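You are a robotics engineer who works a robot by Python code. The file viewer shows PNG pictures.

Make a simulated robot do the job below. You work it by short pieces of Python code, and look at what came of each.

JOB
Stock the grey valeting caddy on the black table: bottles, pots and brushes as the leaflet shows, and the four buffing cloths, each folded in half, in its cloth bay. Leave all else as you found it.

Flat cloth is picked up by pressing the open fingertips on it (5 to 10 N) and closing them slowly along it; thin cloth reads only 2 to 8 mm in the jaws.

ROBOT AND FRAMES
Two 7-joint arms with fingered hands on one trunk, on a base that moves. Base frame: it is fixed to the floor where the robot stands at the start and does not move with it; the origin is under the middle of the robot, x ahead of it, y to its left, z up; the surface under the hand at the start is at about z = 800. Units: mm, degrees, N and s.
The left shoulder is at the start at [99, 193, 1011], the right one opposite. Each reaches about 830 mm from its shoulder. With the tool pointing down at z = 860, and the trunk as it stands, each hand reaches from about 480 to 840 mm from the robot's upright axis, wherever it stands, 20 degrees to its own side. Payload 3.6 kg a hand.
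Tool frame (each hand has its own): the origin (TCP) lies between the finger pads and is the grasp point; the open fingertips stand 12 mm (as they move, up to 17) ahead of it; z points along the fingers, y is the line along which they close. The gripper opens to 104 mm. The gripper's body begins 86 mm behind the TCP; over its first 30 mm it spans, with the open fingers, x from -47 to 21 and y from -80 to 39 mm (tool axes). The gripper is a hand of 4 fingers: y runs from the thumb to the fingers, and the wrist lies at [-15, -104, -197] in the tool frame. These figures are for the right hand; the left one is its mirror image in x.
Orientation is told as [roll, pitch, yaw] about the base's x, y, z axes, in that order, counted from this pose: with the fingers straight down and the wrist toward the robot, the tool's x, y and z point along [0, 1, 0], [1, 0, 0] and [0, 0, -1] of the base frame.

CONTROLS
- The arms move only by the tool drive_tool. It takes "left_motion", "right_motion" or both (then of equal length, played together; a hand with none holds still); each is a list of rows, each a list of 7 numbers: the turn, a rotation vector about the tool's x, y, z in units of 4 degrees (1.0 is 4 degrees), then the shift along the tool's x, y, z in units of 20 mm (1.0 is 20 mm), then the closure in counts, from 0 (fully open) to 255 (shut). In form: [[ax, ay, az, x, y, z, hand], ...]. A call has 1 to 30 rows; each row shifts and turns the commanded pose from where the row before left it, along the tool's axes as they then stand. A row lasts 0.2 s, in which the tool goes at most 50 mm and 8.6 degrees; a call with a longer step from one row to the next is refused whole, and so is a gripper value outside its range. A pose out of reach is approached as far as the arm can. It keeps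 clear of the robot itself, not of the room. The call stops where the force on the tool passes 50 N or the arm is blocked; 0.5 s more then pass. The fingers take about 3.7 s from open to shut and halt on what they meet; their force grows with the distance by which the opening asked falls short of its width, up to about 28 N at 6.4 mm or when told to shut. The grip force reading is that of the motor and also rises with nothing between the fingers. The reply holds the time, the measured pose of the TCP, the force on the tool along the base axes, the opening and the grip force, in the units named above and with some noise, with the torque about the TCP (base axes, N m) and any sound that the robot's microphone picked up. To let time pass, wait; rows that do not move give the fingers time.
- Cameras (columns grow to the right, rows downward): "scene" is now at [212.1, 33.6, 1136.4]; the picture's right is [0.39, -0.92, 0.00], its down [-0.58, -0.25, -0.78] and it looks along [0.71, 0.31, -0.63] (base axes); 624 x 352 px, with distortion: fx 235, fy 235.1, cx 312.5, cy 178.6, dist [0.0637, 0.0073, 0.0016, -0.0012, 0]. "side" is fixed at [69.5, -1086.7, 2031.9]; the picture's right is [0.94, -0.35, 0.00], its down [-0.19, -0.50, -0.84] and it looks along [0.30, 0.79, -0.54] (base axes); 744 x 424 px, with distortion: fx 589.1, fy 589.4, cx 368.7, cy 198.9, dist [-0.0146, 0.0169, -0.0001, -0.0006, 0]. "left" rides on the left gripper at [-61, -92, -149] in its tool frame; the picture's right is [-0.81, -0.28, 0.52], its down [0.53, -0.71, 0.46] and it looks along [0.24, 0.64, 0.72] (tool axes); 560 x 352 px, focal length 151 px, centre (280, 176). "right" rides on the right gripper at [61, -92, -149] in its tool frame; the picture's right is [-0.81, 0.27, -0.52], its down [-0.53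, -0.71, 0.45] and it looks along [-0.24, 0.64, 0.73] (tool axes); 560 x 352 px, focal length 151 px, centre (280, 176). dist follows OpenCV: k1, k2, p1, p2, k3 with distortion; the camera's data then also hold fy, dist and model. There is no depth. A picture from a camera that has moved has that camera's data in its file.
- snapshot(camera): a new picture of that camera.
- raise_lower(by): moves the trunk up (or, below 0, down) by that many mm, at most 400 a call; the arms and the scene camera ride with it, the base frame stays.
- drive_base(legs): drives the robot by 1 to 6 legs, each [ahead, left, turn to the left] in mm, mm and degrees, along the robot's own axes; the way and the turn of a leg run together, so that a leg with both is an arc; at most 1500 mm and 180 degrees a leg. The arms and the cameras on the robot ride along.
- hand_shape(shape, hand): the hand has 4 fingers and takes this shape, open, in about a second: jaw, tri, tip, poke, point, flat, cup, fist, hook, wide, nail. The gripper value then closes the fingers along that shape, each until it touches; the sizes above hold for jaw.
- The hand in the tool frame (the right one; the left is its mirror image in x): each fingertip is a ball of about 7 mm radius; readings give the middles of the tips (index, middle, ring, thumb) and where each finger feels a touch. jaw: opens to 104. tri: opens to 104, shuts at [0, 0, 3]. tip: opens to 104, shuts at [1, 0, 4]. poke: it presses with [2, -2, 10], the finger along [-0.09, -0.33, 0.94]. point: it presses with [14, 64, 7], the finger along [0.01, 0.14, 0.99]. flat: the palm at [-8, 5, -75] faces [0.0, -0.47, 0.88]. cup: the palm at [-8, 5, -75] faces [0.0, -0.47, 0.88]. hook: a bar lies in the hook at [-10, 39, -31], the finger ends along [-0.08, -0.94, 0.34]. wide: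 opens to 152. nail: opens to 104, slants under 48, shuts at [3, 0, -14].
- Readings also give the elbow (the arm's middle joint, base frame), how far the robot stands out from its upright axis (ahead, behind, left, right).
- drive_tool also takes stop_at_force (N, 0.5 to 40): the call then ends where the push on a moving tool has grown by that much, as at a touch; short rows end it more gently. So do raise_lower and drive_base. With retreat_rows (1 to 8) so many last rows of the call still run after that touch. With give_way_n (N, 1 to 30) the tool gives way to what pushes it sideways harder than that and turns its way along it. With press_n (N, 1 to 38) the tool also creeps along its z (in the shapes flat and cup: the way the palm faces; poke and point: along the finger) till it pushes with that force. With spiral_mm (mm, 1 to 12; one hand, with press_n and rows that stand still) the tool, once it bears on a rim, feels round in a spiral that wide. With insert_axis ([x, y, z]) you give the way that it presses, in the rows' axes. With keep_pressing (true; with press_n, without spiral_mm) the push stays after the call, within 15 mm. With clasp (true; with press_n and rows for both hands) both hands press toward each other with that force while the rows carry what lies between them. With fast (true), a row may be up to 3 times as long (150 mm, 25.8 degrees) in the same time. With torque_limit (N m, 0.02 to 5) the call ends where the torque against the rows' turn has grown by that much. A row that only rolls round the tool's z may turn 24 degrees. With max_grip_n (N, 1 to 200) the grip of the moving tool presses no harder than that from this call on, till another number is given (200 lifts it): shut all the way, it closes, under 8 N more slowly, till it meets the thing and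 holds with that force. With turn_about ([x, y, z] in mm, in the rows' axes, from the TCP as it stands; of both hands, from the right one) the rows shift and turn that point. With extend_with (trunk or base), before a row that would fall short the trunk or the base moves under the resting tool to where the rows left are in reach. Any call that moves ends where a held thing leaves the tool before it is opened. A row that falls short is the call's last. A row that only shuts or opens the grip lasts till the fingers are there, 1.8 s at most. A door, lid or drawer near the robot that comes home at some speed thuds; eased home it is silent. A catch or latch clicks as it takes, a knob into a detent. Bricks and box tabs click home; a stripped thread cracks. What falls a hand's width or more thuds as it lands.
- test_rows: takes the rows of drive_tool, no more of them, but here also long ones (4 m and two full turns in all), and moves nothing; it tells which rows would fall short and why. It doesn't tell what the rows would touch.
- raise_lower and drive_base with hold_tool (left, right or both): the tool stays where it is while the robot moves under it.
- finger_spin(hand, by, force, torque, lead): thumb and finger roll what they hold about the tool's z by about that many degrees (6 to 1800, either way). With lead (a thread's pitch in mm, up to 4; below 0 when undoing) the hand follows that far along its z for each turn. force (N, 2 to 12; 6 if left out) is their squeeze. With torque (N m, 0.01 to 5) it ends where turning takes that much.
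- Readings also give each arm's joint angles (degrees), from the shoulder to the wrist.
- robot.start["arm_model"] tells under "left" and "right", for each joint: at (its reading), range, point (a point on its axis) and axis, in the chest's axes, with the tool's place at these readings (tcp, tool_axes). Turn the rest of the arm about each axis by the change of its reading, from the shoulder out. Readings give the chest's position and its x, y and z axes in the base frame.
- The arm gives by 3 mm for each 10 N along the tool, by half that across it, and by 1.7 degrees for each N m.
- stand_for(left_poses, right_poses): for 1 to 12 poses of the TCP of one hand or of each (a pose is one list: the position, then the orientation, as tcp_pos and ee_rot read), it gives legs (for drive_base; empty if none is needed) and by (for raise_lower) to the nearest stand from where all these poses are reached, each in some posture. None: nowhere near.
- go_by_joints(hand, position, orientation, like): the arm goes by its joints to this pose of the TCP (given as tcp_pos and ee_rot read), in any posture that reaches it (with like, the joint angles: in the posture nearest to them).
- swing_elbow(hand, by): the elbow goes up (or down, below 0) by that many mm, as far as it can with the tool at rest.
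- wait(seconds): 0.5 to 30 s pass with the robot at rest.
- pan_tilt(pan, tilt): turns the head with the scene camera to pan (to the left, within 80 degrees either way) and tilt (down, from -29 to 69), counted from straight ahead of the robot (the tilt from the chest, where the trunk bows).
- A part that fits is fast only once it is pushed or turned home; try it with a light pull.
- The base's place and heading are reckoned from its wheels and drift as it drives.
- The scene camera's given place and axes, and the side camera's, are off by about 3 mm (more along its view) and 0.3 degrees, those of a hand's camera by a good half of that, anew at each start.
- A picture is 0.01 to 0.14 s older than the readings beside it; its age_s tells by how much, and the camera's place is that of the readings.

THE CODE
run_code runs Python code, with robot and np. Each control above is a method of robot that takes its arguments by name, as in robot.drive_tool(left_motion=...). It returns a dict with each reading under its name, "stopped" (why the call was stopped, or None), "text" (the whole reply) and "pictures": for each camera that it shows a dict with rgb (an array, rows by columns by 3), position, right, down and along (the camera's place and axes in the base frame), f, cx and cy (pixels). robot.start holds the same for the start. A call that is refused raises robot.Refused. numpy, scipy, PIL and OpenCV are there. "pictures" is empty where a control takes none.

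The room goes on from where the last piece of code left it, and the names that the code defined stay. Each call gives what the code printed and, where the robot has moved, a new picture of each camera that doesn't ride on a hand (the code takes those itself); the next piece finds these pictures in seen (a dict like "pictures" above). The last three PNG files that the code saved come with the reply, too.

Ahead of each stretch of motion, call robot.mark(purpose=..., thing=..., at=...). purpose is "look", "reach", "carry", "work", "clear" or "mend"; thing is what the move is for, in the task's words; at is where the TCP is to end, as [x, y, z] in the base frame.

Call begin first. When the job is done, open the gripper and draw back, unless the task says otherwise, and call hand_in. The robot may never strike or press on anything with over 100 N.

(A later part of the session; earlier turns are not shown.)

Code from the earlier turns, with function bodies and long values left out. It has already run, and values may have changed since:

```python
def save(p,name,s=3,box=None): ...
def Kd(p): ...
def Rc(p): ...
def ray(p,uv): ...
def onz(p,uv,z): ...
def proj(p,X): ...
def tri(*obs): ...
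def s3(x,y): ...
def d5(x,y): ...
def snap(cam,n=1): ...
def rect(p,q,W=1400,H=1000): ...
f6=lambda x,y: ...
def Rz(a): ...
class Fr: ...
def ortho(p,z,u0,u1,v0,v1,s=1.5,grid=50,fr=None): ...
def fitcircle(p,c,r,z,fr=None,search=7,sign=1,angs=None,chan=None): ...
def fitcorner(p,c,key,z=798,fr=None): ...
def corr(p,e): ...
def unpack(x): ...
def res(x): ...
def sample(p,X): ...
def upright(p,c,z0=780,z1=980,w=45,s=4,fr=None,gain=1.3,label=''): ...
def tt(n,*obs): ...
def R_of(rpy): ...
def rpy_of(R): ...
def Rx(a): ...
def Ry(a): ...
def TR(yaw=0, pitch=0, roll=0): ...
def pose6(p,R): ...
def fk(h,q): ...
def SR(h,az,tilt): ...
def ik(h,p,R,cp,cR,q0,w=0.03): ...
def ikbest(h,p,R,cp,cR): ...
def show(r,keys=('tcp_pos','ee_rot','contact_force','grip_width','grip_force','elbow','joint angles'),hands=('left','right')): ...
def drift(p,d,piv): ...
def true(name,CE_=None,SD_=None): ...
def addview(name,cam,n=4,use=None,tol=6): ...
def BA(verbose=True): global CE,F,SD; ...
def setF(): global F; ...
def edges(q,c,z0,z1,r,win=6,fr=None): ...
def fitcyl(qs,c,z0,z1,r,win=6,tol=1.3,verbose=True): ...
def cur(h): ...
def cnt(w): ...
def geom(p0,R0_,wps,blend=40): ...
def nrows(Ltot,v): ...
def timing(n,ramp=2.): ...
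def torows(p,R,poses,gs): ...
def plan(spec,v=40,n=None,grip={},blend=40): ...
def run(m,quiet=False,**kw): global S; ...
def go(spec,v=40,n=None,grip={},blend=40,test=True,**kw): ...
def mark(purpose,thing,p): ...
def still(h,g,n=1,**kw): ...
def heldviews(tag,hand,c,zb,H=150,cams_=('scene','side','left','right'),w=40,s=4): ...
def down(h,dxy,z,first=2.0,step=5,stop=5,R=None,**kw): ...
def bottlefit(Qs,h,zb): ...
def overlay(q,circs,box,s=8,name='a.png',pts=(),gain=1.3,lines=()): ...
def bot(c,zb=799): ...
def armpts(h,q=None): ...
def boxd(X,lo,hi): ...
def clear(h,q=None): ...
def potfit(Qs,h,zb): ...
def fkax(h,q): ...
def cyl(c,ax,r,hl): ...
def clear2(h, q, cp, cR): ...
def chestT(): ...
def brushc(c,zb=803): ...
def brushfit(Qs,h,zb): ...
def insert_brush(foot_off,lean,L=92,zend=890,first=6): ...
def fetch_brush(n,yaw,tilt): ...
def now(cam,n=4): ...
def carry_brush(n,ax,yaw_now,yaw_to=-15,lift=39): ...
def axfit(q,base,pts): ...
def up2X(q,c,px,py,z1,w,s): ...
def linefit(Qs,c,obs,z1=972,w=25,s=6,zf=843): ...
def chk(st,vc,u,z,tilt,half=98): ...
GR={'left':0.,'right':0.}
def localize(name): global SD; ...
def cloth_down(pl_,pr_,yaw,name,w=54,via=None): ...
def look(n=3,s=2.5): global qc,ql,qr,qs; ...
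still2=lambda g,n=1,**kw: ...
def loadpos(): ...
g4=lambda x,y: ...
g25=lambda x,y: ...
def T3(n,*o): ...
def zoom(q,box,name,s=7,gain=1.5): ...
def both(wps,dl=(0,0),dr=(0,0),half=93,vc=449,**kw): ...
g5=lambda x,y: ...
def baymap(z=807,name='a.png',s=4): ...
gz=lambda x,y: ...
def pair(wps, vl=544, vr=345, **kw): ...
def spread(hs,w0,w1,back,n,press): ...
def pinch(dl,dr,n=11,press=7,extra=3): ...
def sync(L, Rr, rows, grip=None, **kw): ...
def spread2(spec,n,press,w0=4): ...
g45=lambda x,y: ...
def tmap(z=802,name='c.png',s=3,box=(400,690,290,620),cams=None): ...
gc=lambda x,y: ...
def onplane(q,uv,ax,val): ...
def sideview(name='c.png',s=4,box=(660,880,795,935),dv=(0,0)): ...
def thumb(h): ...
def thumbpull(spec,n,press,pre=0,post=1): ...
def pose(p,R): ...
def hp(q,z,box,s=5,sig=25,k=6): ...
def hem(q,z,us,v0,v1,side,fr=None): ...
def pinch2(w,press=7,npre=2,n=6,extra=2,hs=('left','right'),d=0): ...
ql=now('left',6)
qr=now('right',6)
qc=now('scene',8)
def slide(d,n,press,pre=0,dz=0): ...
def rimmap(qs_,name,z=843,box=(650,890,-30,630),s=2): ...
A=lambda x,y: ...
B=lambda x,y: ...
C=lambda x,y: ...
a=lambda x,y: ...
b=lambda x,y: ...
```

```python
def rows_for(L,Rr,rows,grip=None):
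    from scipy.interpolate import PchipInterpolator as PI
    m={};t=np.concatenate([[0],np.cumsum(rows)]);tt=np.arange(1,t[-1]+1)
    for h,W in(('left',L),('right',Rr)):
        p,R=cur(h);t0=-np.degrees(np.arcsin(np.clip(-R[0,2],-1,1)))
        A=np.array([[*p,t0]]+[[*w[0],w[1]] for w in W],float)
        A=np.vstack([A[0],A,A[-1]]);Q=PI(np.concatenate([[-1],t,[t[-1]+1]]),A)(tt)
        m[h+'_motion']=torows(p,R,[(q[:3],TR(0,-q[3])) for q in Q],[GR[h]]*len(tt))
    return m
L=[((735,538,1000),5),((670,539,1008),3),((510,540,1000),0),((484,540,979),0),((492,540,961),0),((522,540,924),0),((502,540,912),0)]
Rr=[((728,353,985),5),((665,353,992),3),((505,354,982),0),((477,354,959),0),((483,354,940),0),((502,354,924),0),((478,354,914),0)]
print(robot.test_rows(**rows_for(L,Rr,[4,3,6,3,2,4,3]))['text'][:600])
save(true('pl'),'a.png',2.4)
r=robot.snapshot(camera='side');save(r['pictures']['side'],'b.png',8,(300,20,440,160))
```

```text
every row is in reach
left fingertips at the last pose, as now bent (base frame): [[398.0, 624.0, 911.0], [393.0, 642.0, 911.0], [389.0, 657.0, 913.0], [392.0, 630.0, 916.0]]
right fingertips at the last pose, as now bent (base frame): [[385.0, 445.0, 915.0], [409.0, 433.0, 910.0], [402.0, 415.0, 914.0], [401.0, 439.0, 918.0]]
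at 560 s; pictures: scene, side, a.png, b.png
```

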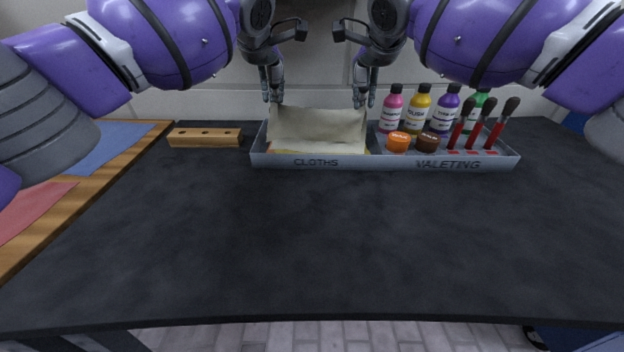

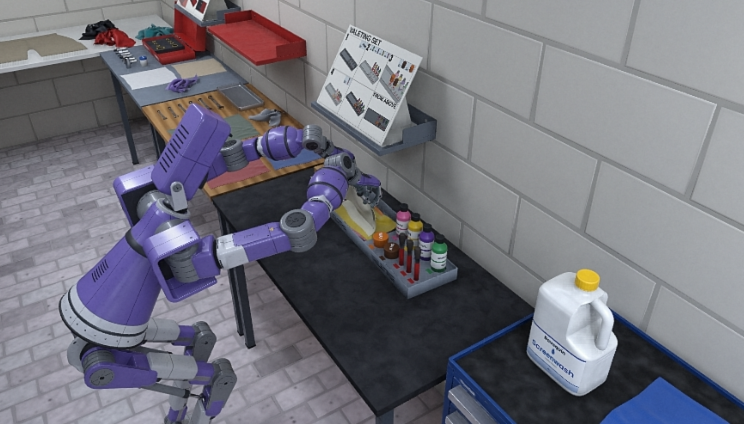

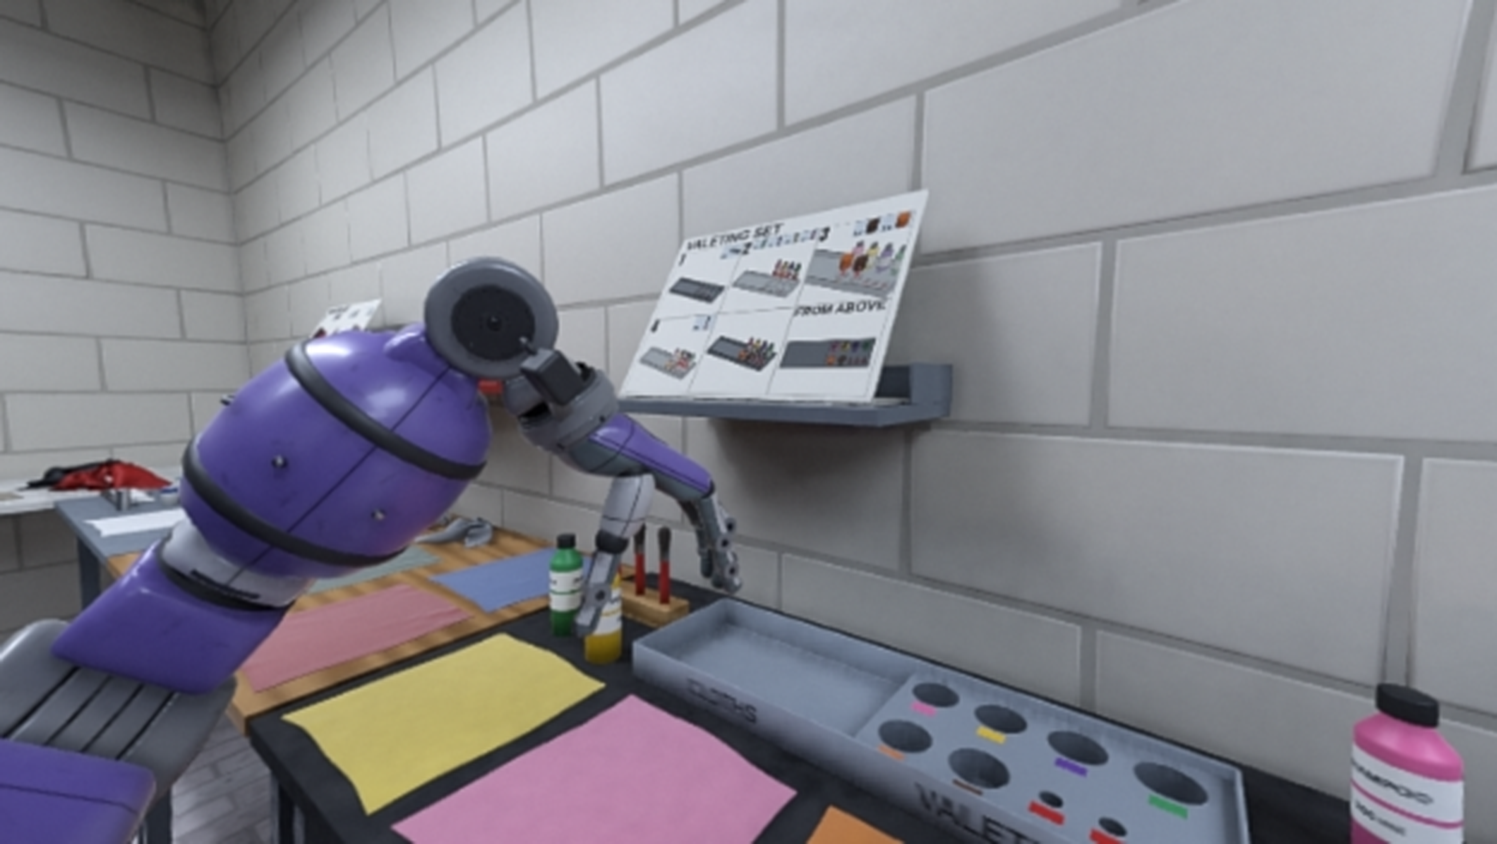

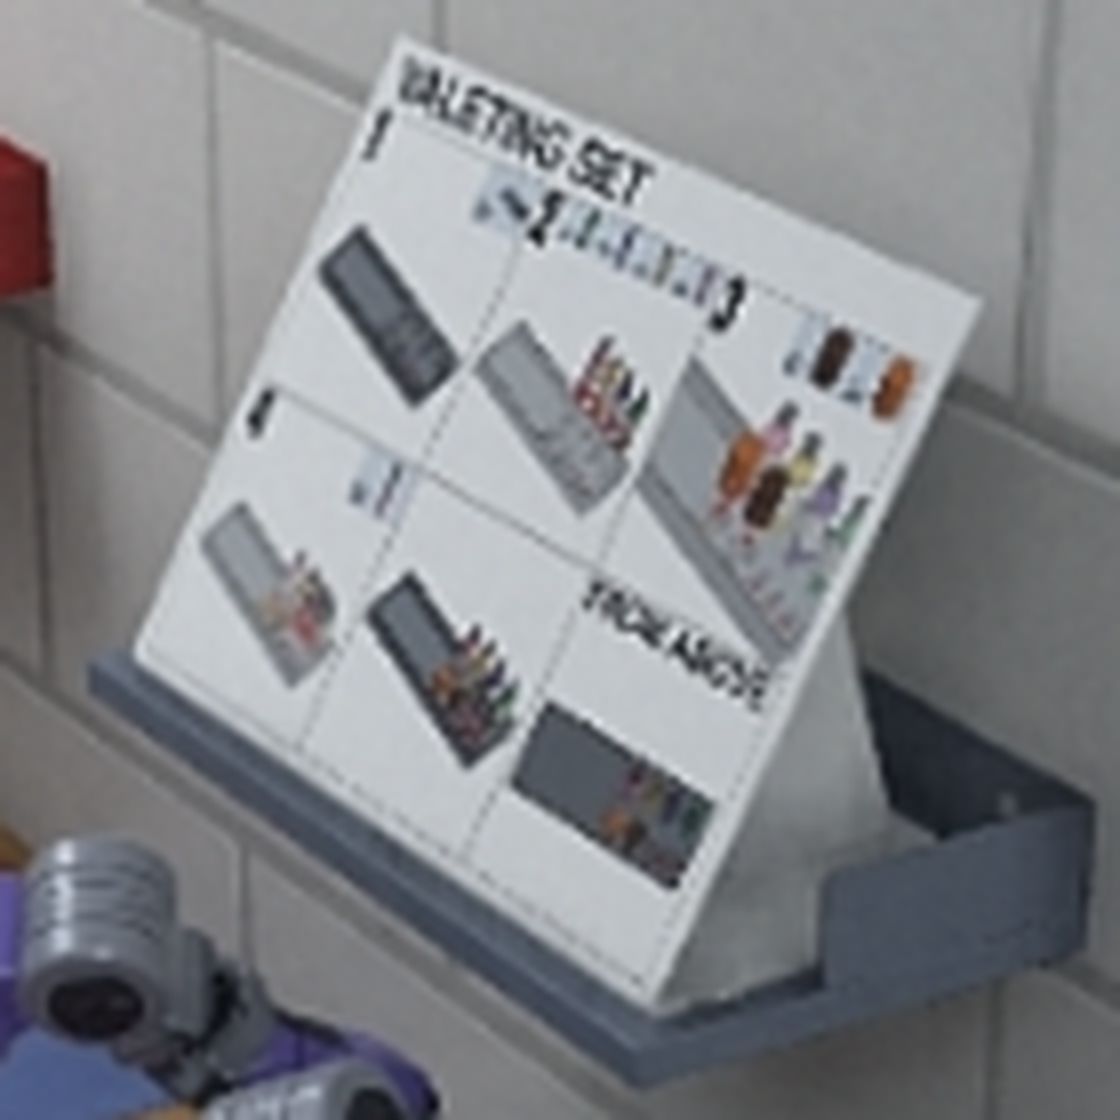

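```python
mark('mend','white buffing cloth',(502,540,912))
sync(L,Rr,[4,3,6,3,2,4,3])
look(4);tmap(801,'c.png',2.4,box=(420,690,290,610))
```

```text
t 565.2 stopped: None
  left T [502.1 540.  912.7] rpy [-0.   0.1  0.2] F [-0.9 -0.2  0.1] w 7.5 g 28.5 elb [ 353.  835. 1057.] q [135.  42. -79. 126.  67. -95.  82.]
  right T [478.5 353.8 913.9] rpy [ 0.4  0.1 -0.3] F [ 0.1 -0.  -0.7] w 0.0 g 27.9 elb [ 329.   56. 1063.] q [ 137.   47.  -80.  132. -110.   94.  -97.]
    left joints allow a turn about the tool's z of : [230.0, -130.0]
    right joints allow a turn about the tool's z of : [290.0, -50.0]
at 566 s; pictures: scene, side, a.png, b.png, c.png
```

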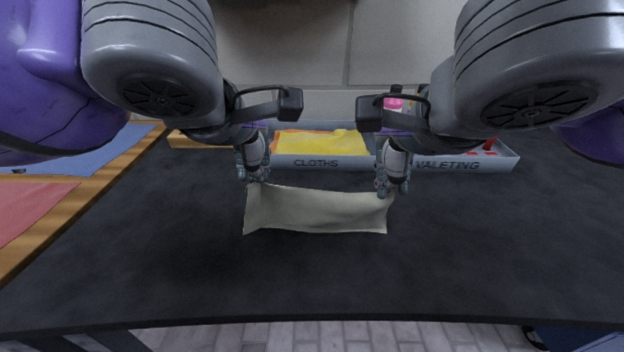

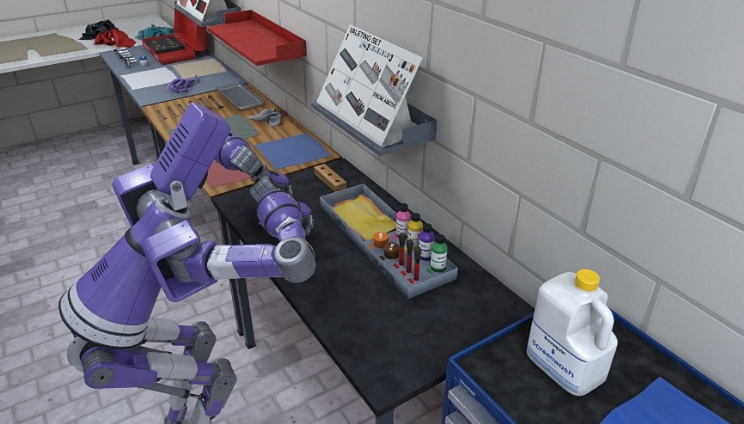

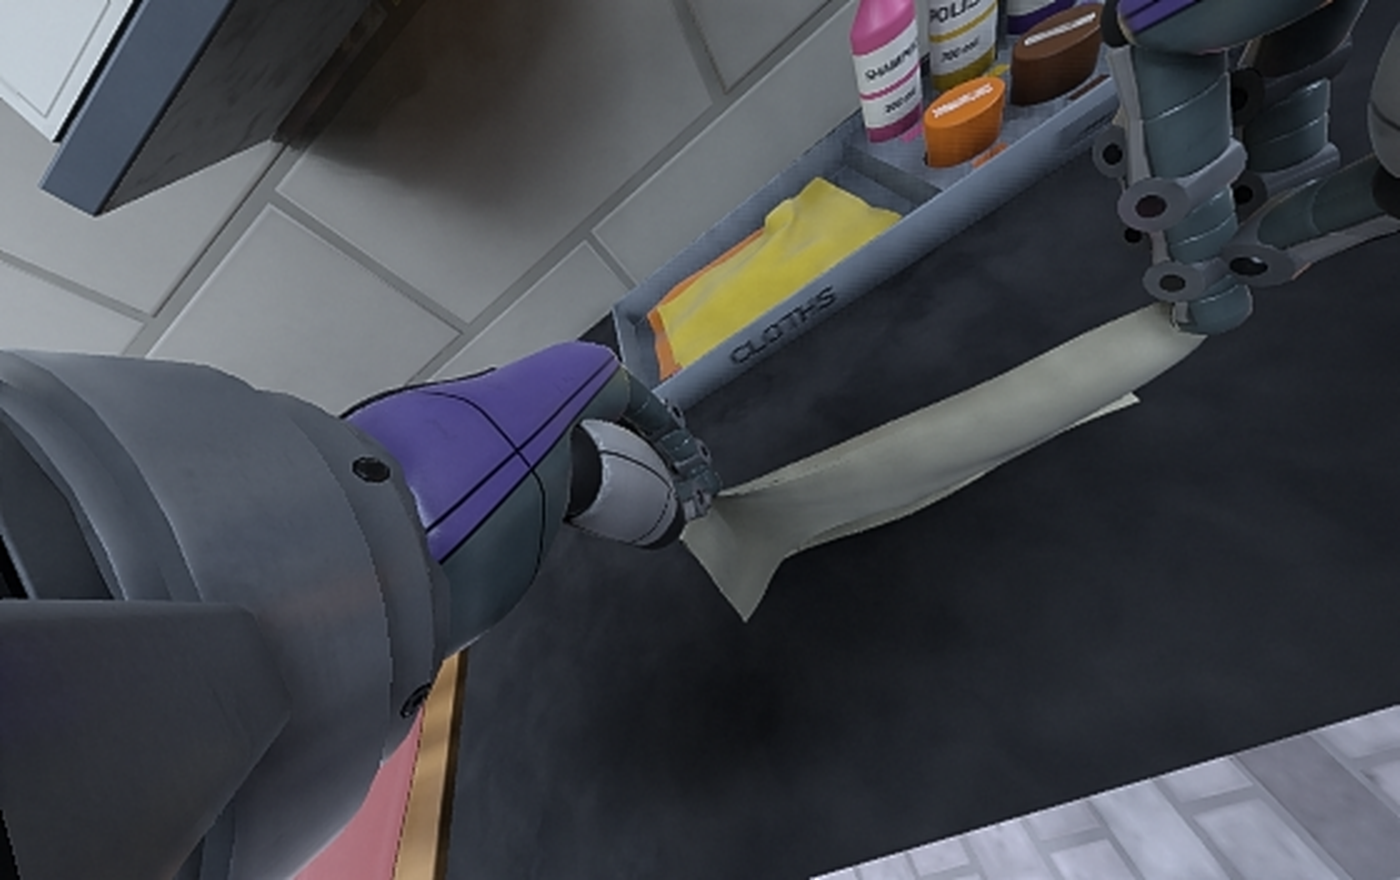

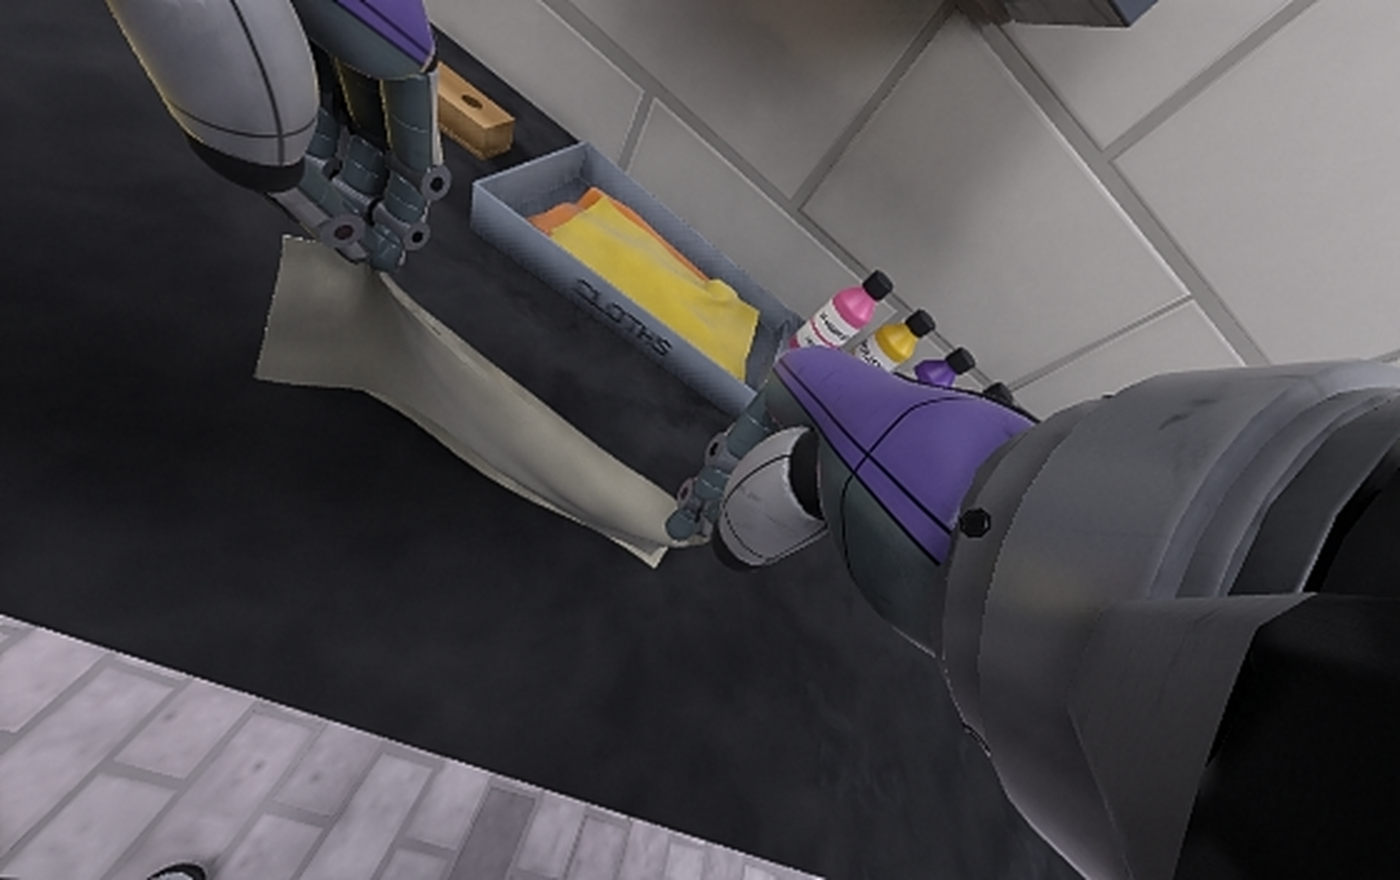

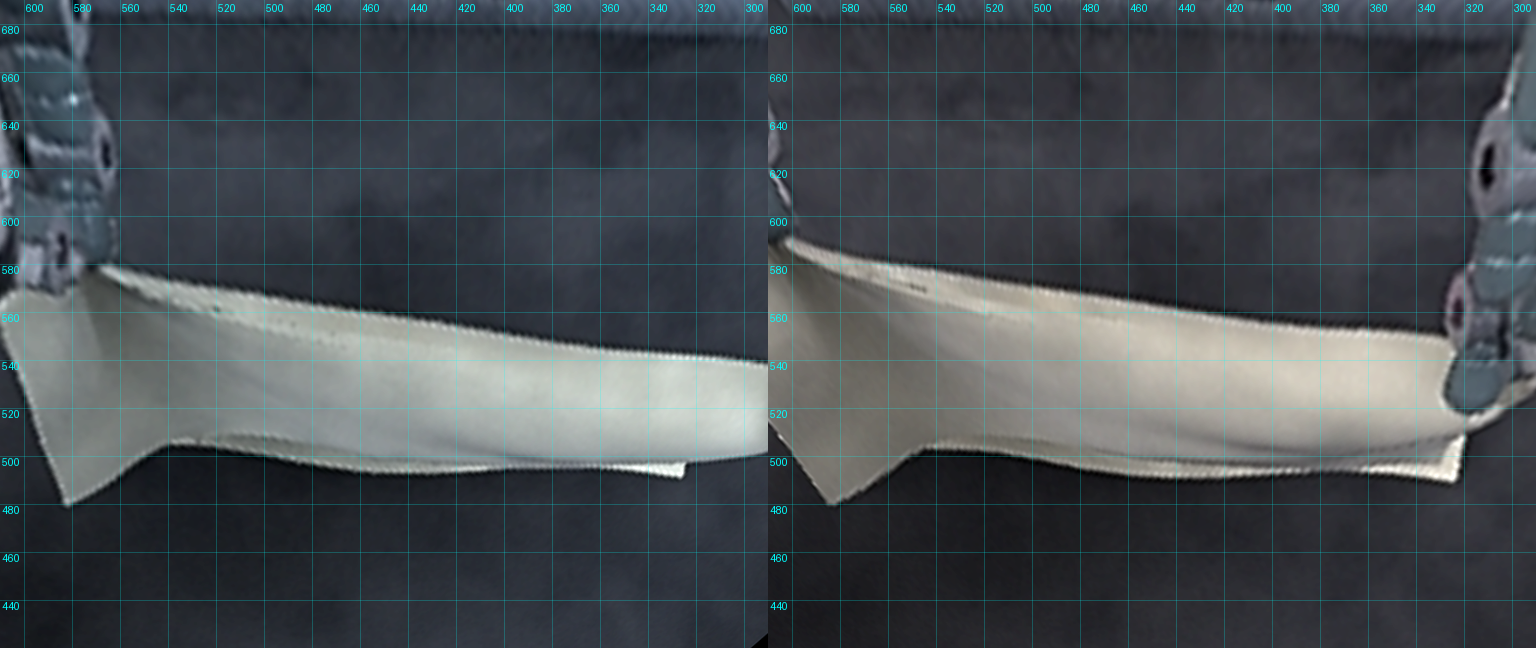

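```python
mark('work','white buffing cloth',(583,540,826))
sync([((508,540,895),0),((545,540,858),0),((583,540,826),0)],[((484,354,898),0),((535,354,858),0),((583,354,826),0)],[3,4,4])
look(4);tmap(803,'c.png',2.4,box=(420,690,290,610))
```

```text
t 568.3 stopped: None
  left T [583.2 539.3 826.3] rpy [ 0.1 -0.1  0.1] F [-0.9 -0.3  0.5] w 7.5 g 28.1 elb [ 367.  821. 1015.] q [127.  38. -88. 111.  54. -81.  75.]
  right T [583.4 354.5 826.5] rpy [-0.2 -0.2  0.3] F [-0.2 -0.3 -0.1] w 0.0 g 28.2 elb [ 352.   79. 1017.] q [ 127.   42.  -89.  112. -125.   79. -107.]
    left joints allow a turn about the tool's z of : [170.0, -130.0]
    right joints allow a turn about the tool's z of : [300.0, -40.0]
at 568 s; pictures: scene, side, a.png, b.png, c.png
```

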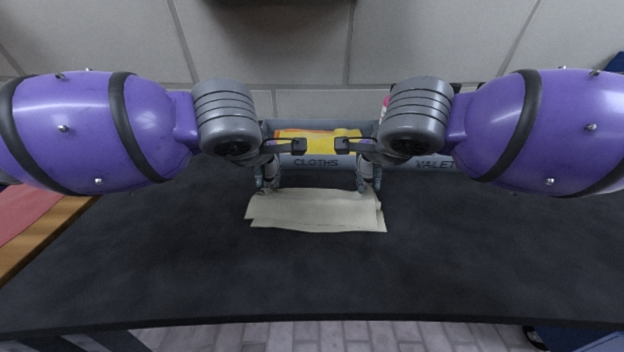

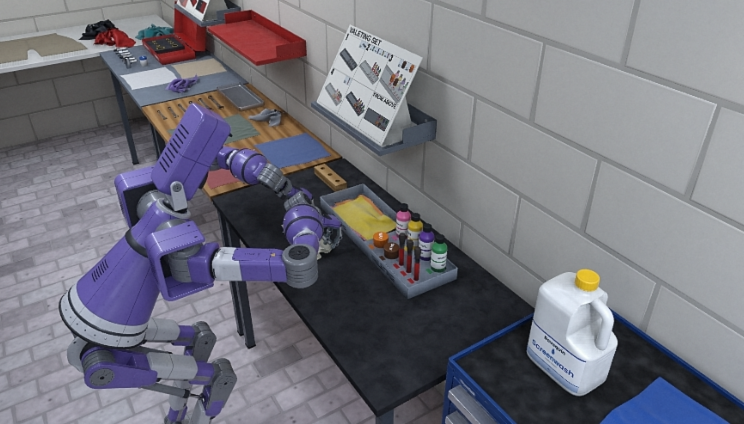

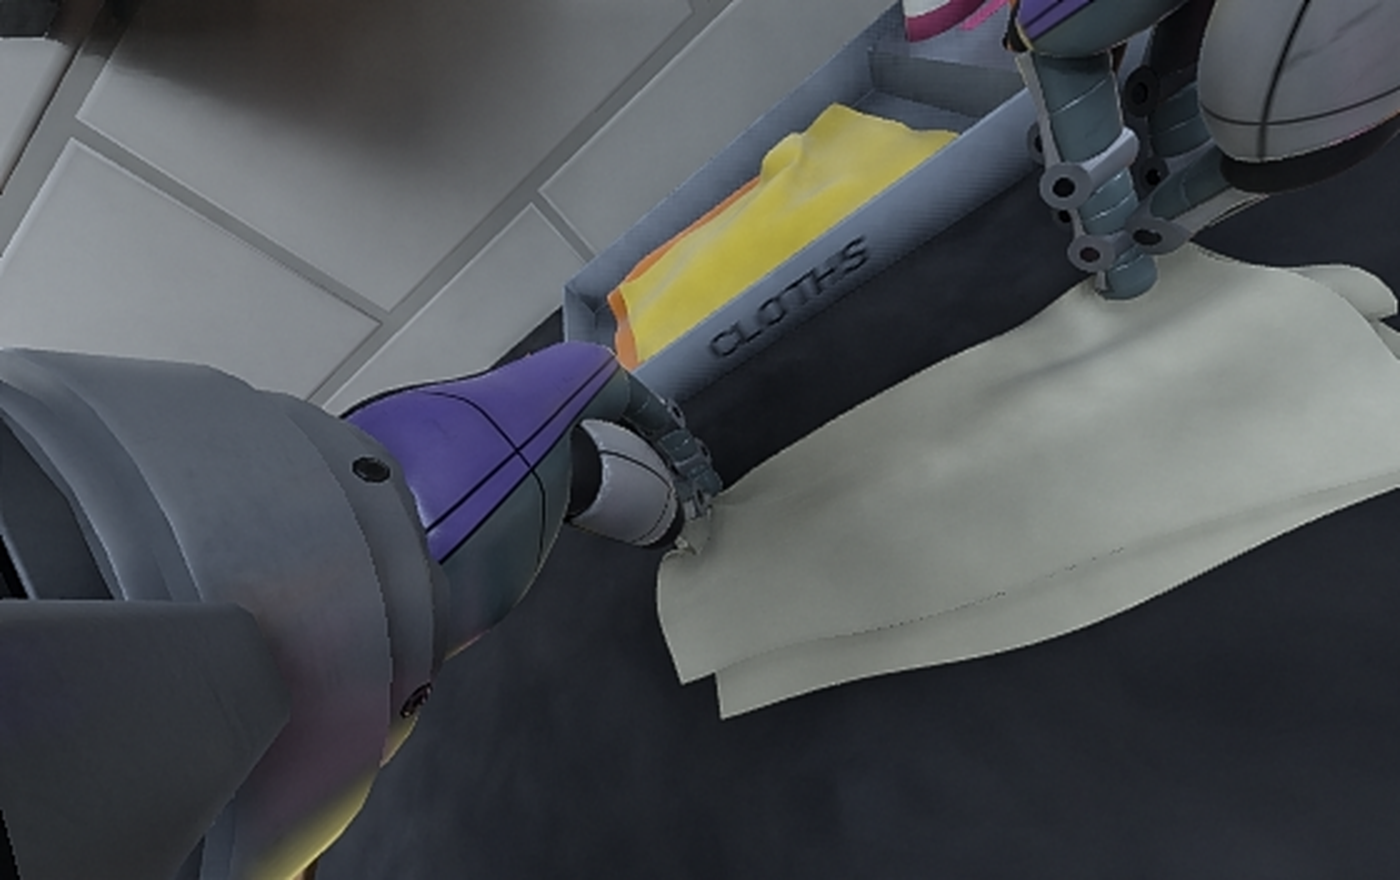

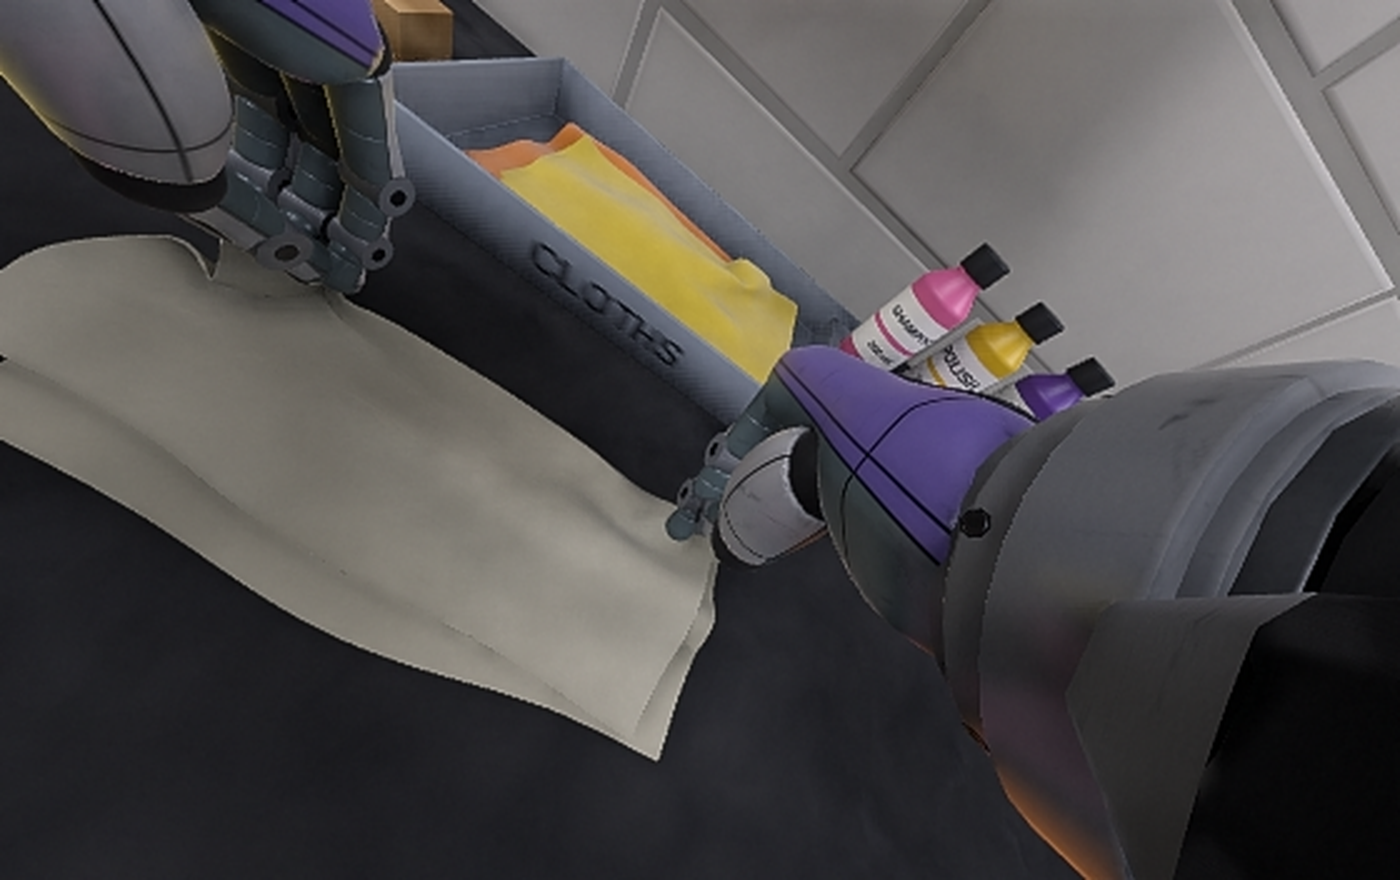

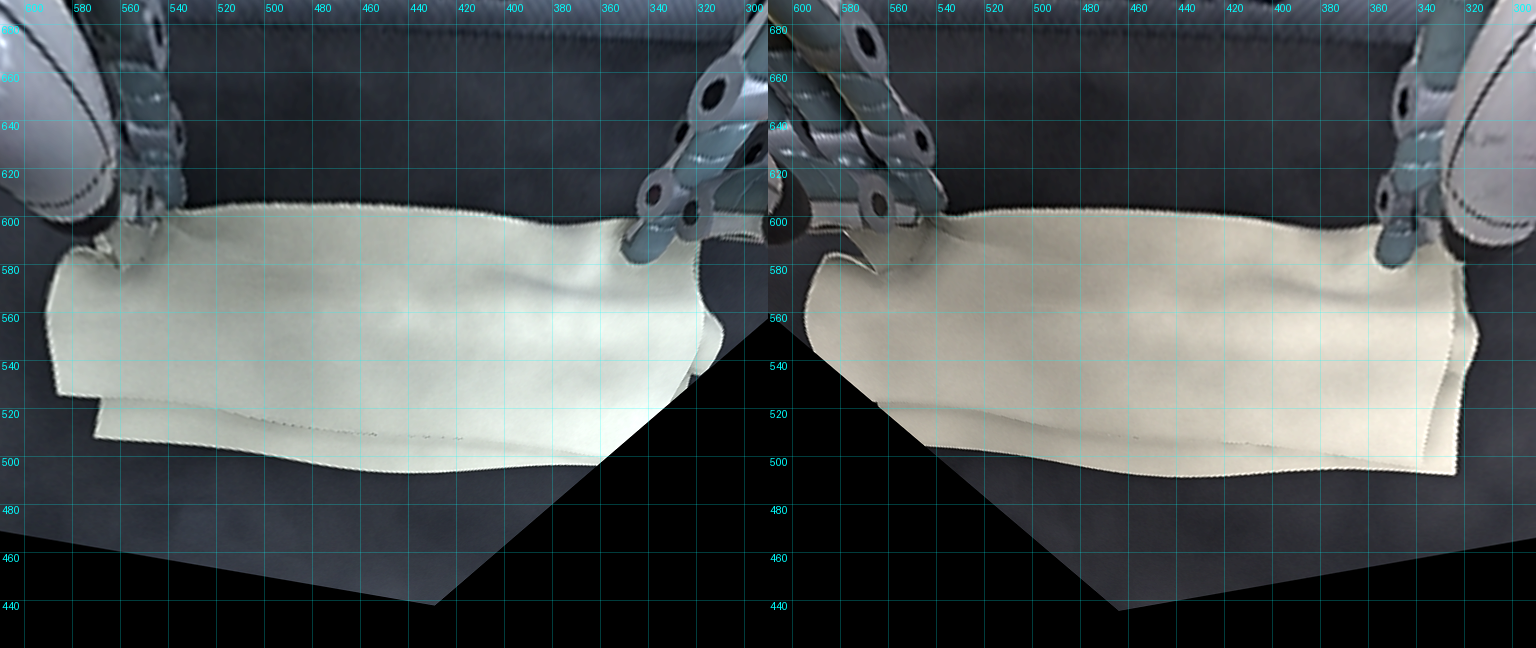

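```python
mark('mend','white buffing cloth',(572,538,818))
sync([((634,538,822),0),((630,537,818),0),((600,536,818),0)],[((617,353,822),0),((614,353,818),0),((597,353,818),0)],[5,2,5])
look(4);tmap(803,'c.png',2.4,box=(420,690,290,610))
```

```text
t 571.2 stopped: None
  left T [599.7 535.9 817.7] rpy [-0.   0.2  0.2] F [ 0.3 -0.1  1.5] w 7.5 g 27.9 elb [ 372.  812. 1010.] q [125.  36. -88. 107.  54. -80.  74.]
  right T [595.9 352.8 817.5] rpy [-0.1  0.2  0.2] F [ 0.5 -0.  -0.1] w 0.0 g 27.9 elb [ 355.   83. 1013.] q [ 126.   41.  -89.  109. -125.   77. -109.]
    left joints allow a turn about the tool's z of : [150.0, -130.0]
    right joints allow a turn about the tool's z of : [150.0, -40.0]
at 571 s; pictures: scene, side, a.png, b.png, c.png
```

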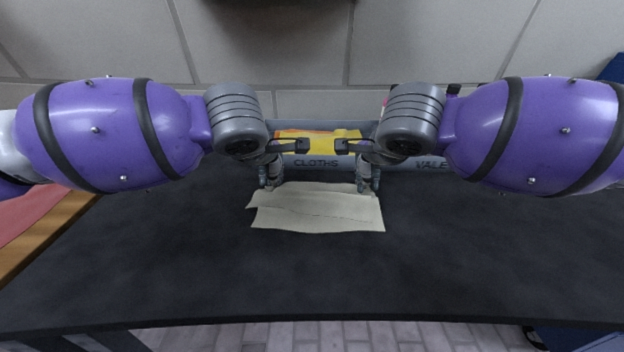

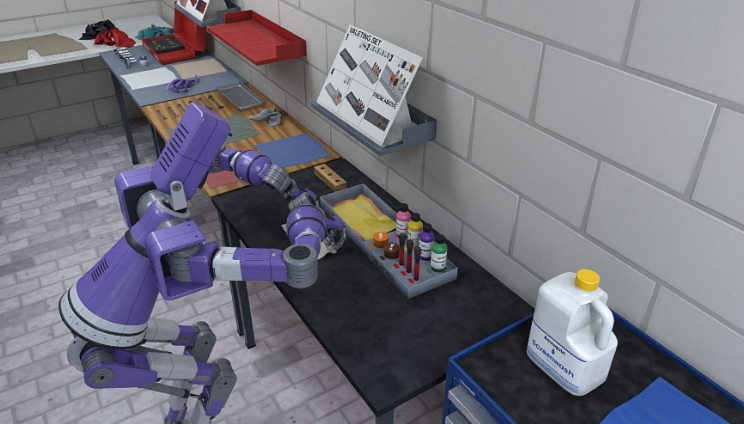

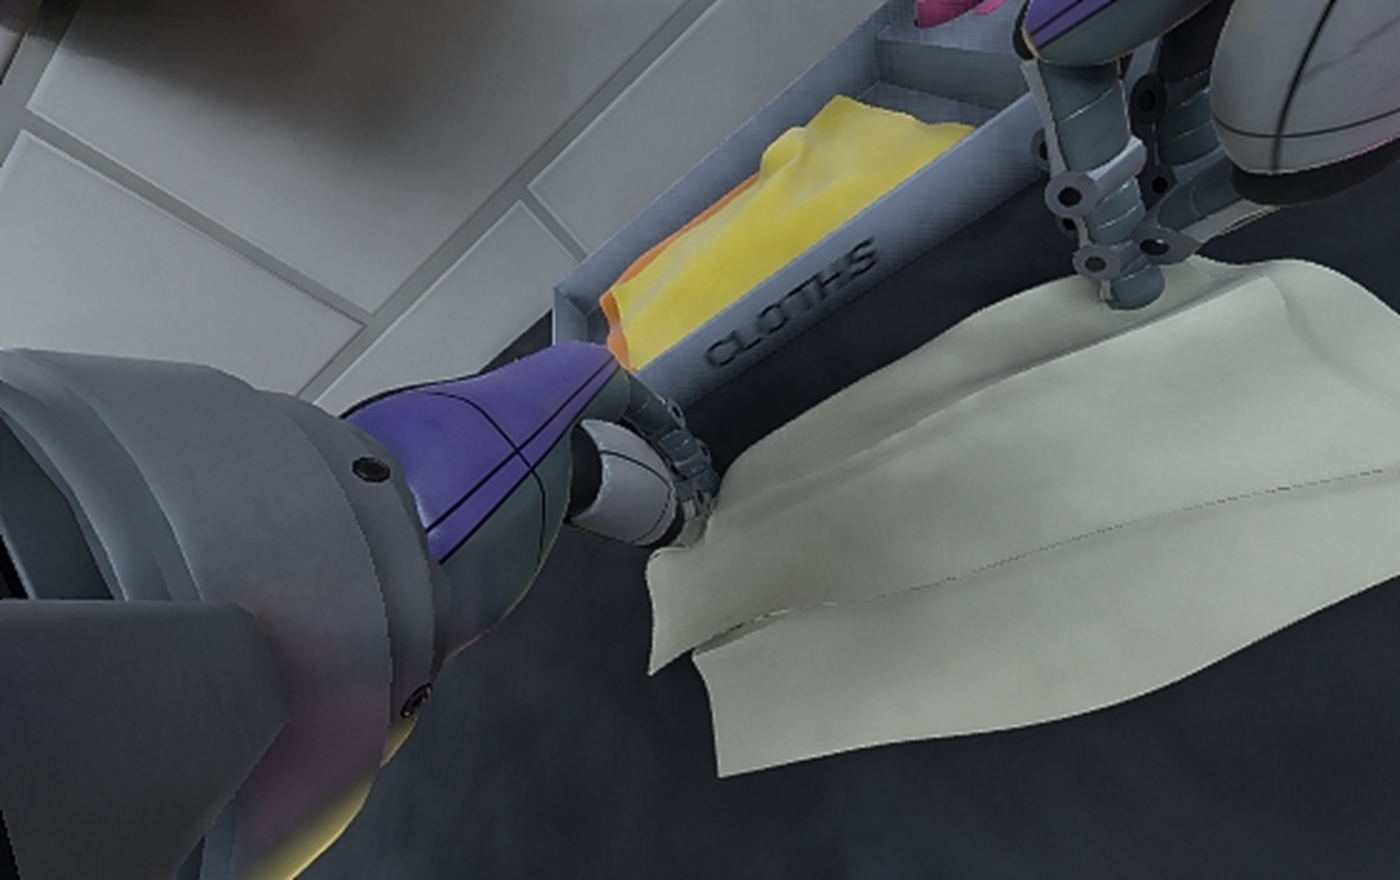

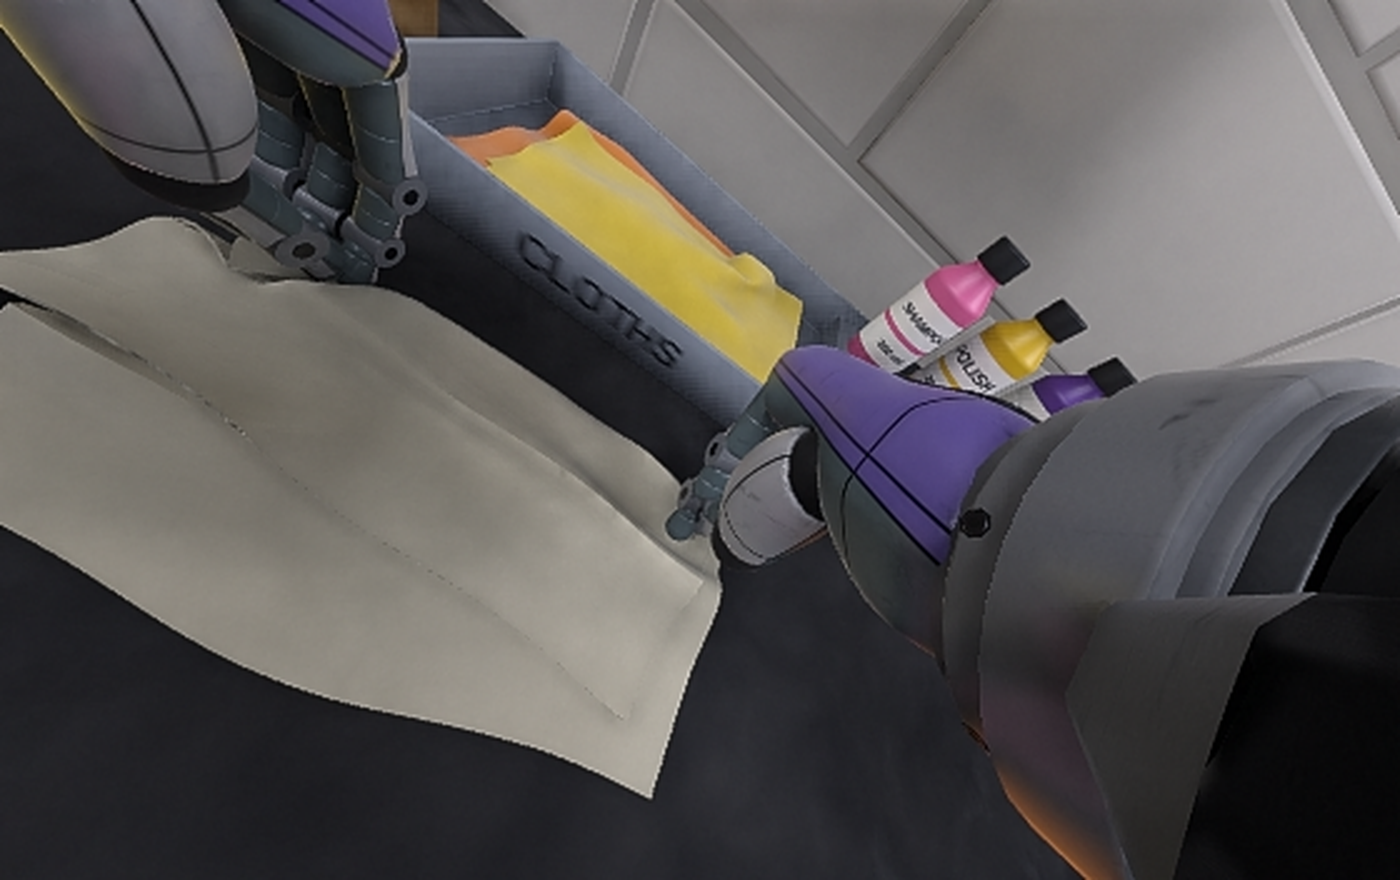

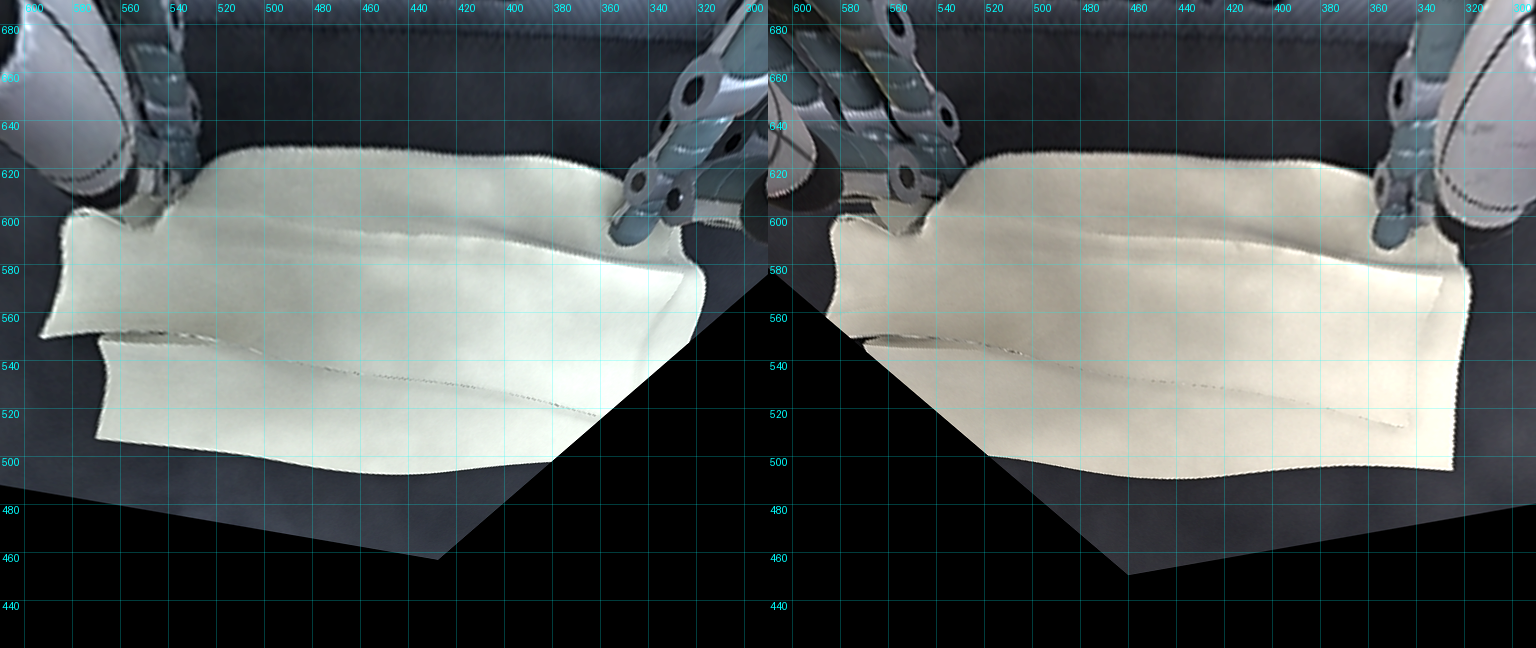

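```python
mark('mend','white buffing cloth',(574,533,824))
sync([((600,536,825),0),((574,533,824),0)],[((596,353,820),0),((592,353,821),0)],[2,4],quiet=True)
mark('clear','white buffing cloth',(590,533,870))
sync([((574,533,826),0),((578,533,840),0),((600,533,875),0)],[((592,353,823),0),((594,353,838),0),((610,353,875),0)],[4,2,3],grip={'left':([0,1,9],[cnt(26),cnt(26),cnt(40)]),'right':([0,1,9],[cnt(26),cnt(26),cnt(40)])})
look(4);tmap(803,'c.png',2.4,box=(420,690,290,610))
```

```text
t 575.3 stopped: None
  left T [599.1 532.3 875.4] rpy [ 0.   0.1 -0.2] F [-1.1 -0.2  0.2] w 38.9 g 0.1 elb [ 374.  809. 1038.] q [131.  36. -85. 106.  61. -84.  71.]
  right T [609.5 353.2 875.9] rpy [ 0.4 -0.3  0.2] F [-0.3 -0.3 -0.5] w 38.9 g 0.2 elb [ 359.   89. 1037.] q [ 131.   40.  -85.  105. -119.   80. -114.]
    left joints allow a turn about the tool's z of : [140.0, -130.0]
    right joints allow a turn about the tool's z of : [130.0, -40.0]
at 575 s; pictures: scene, side, a.png, b.png, c.png
```

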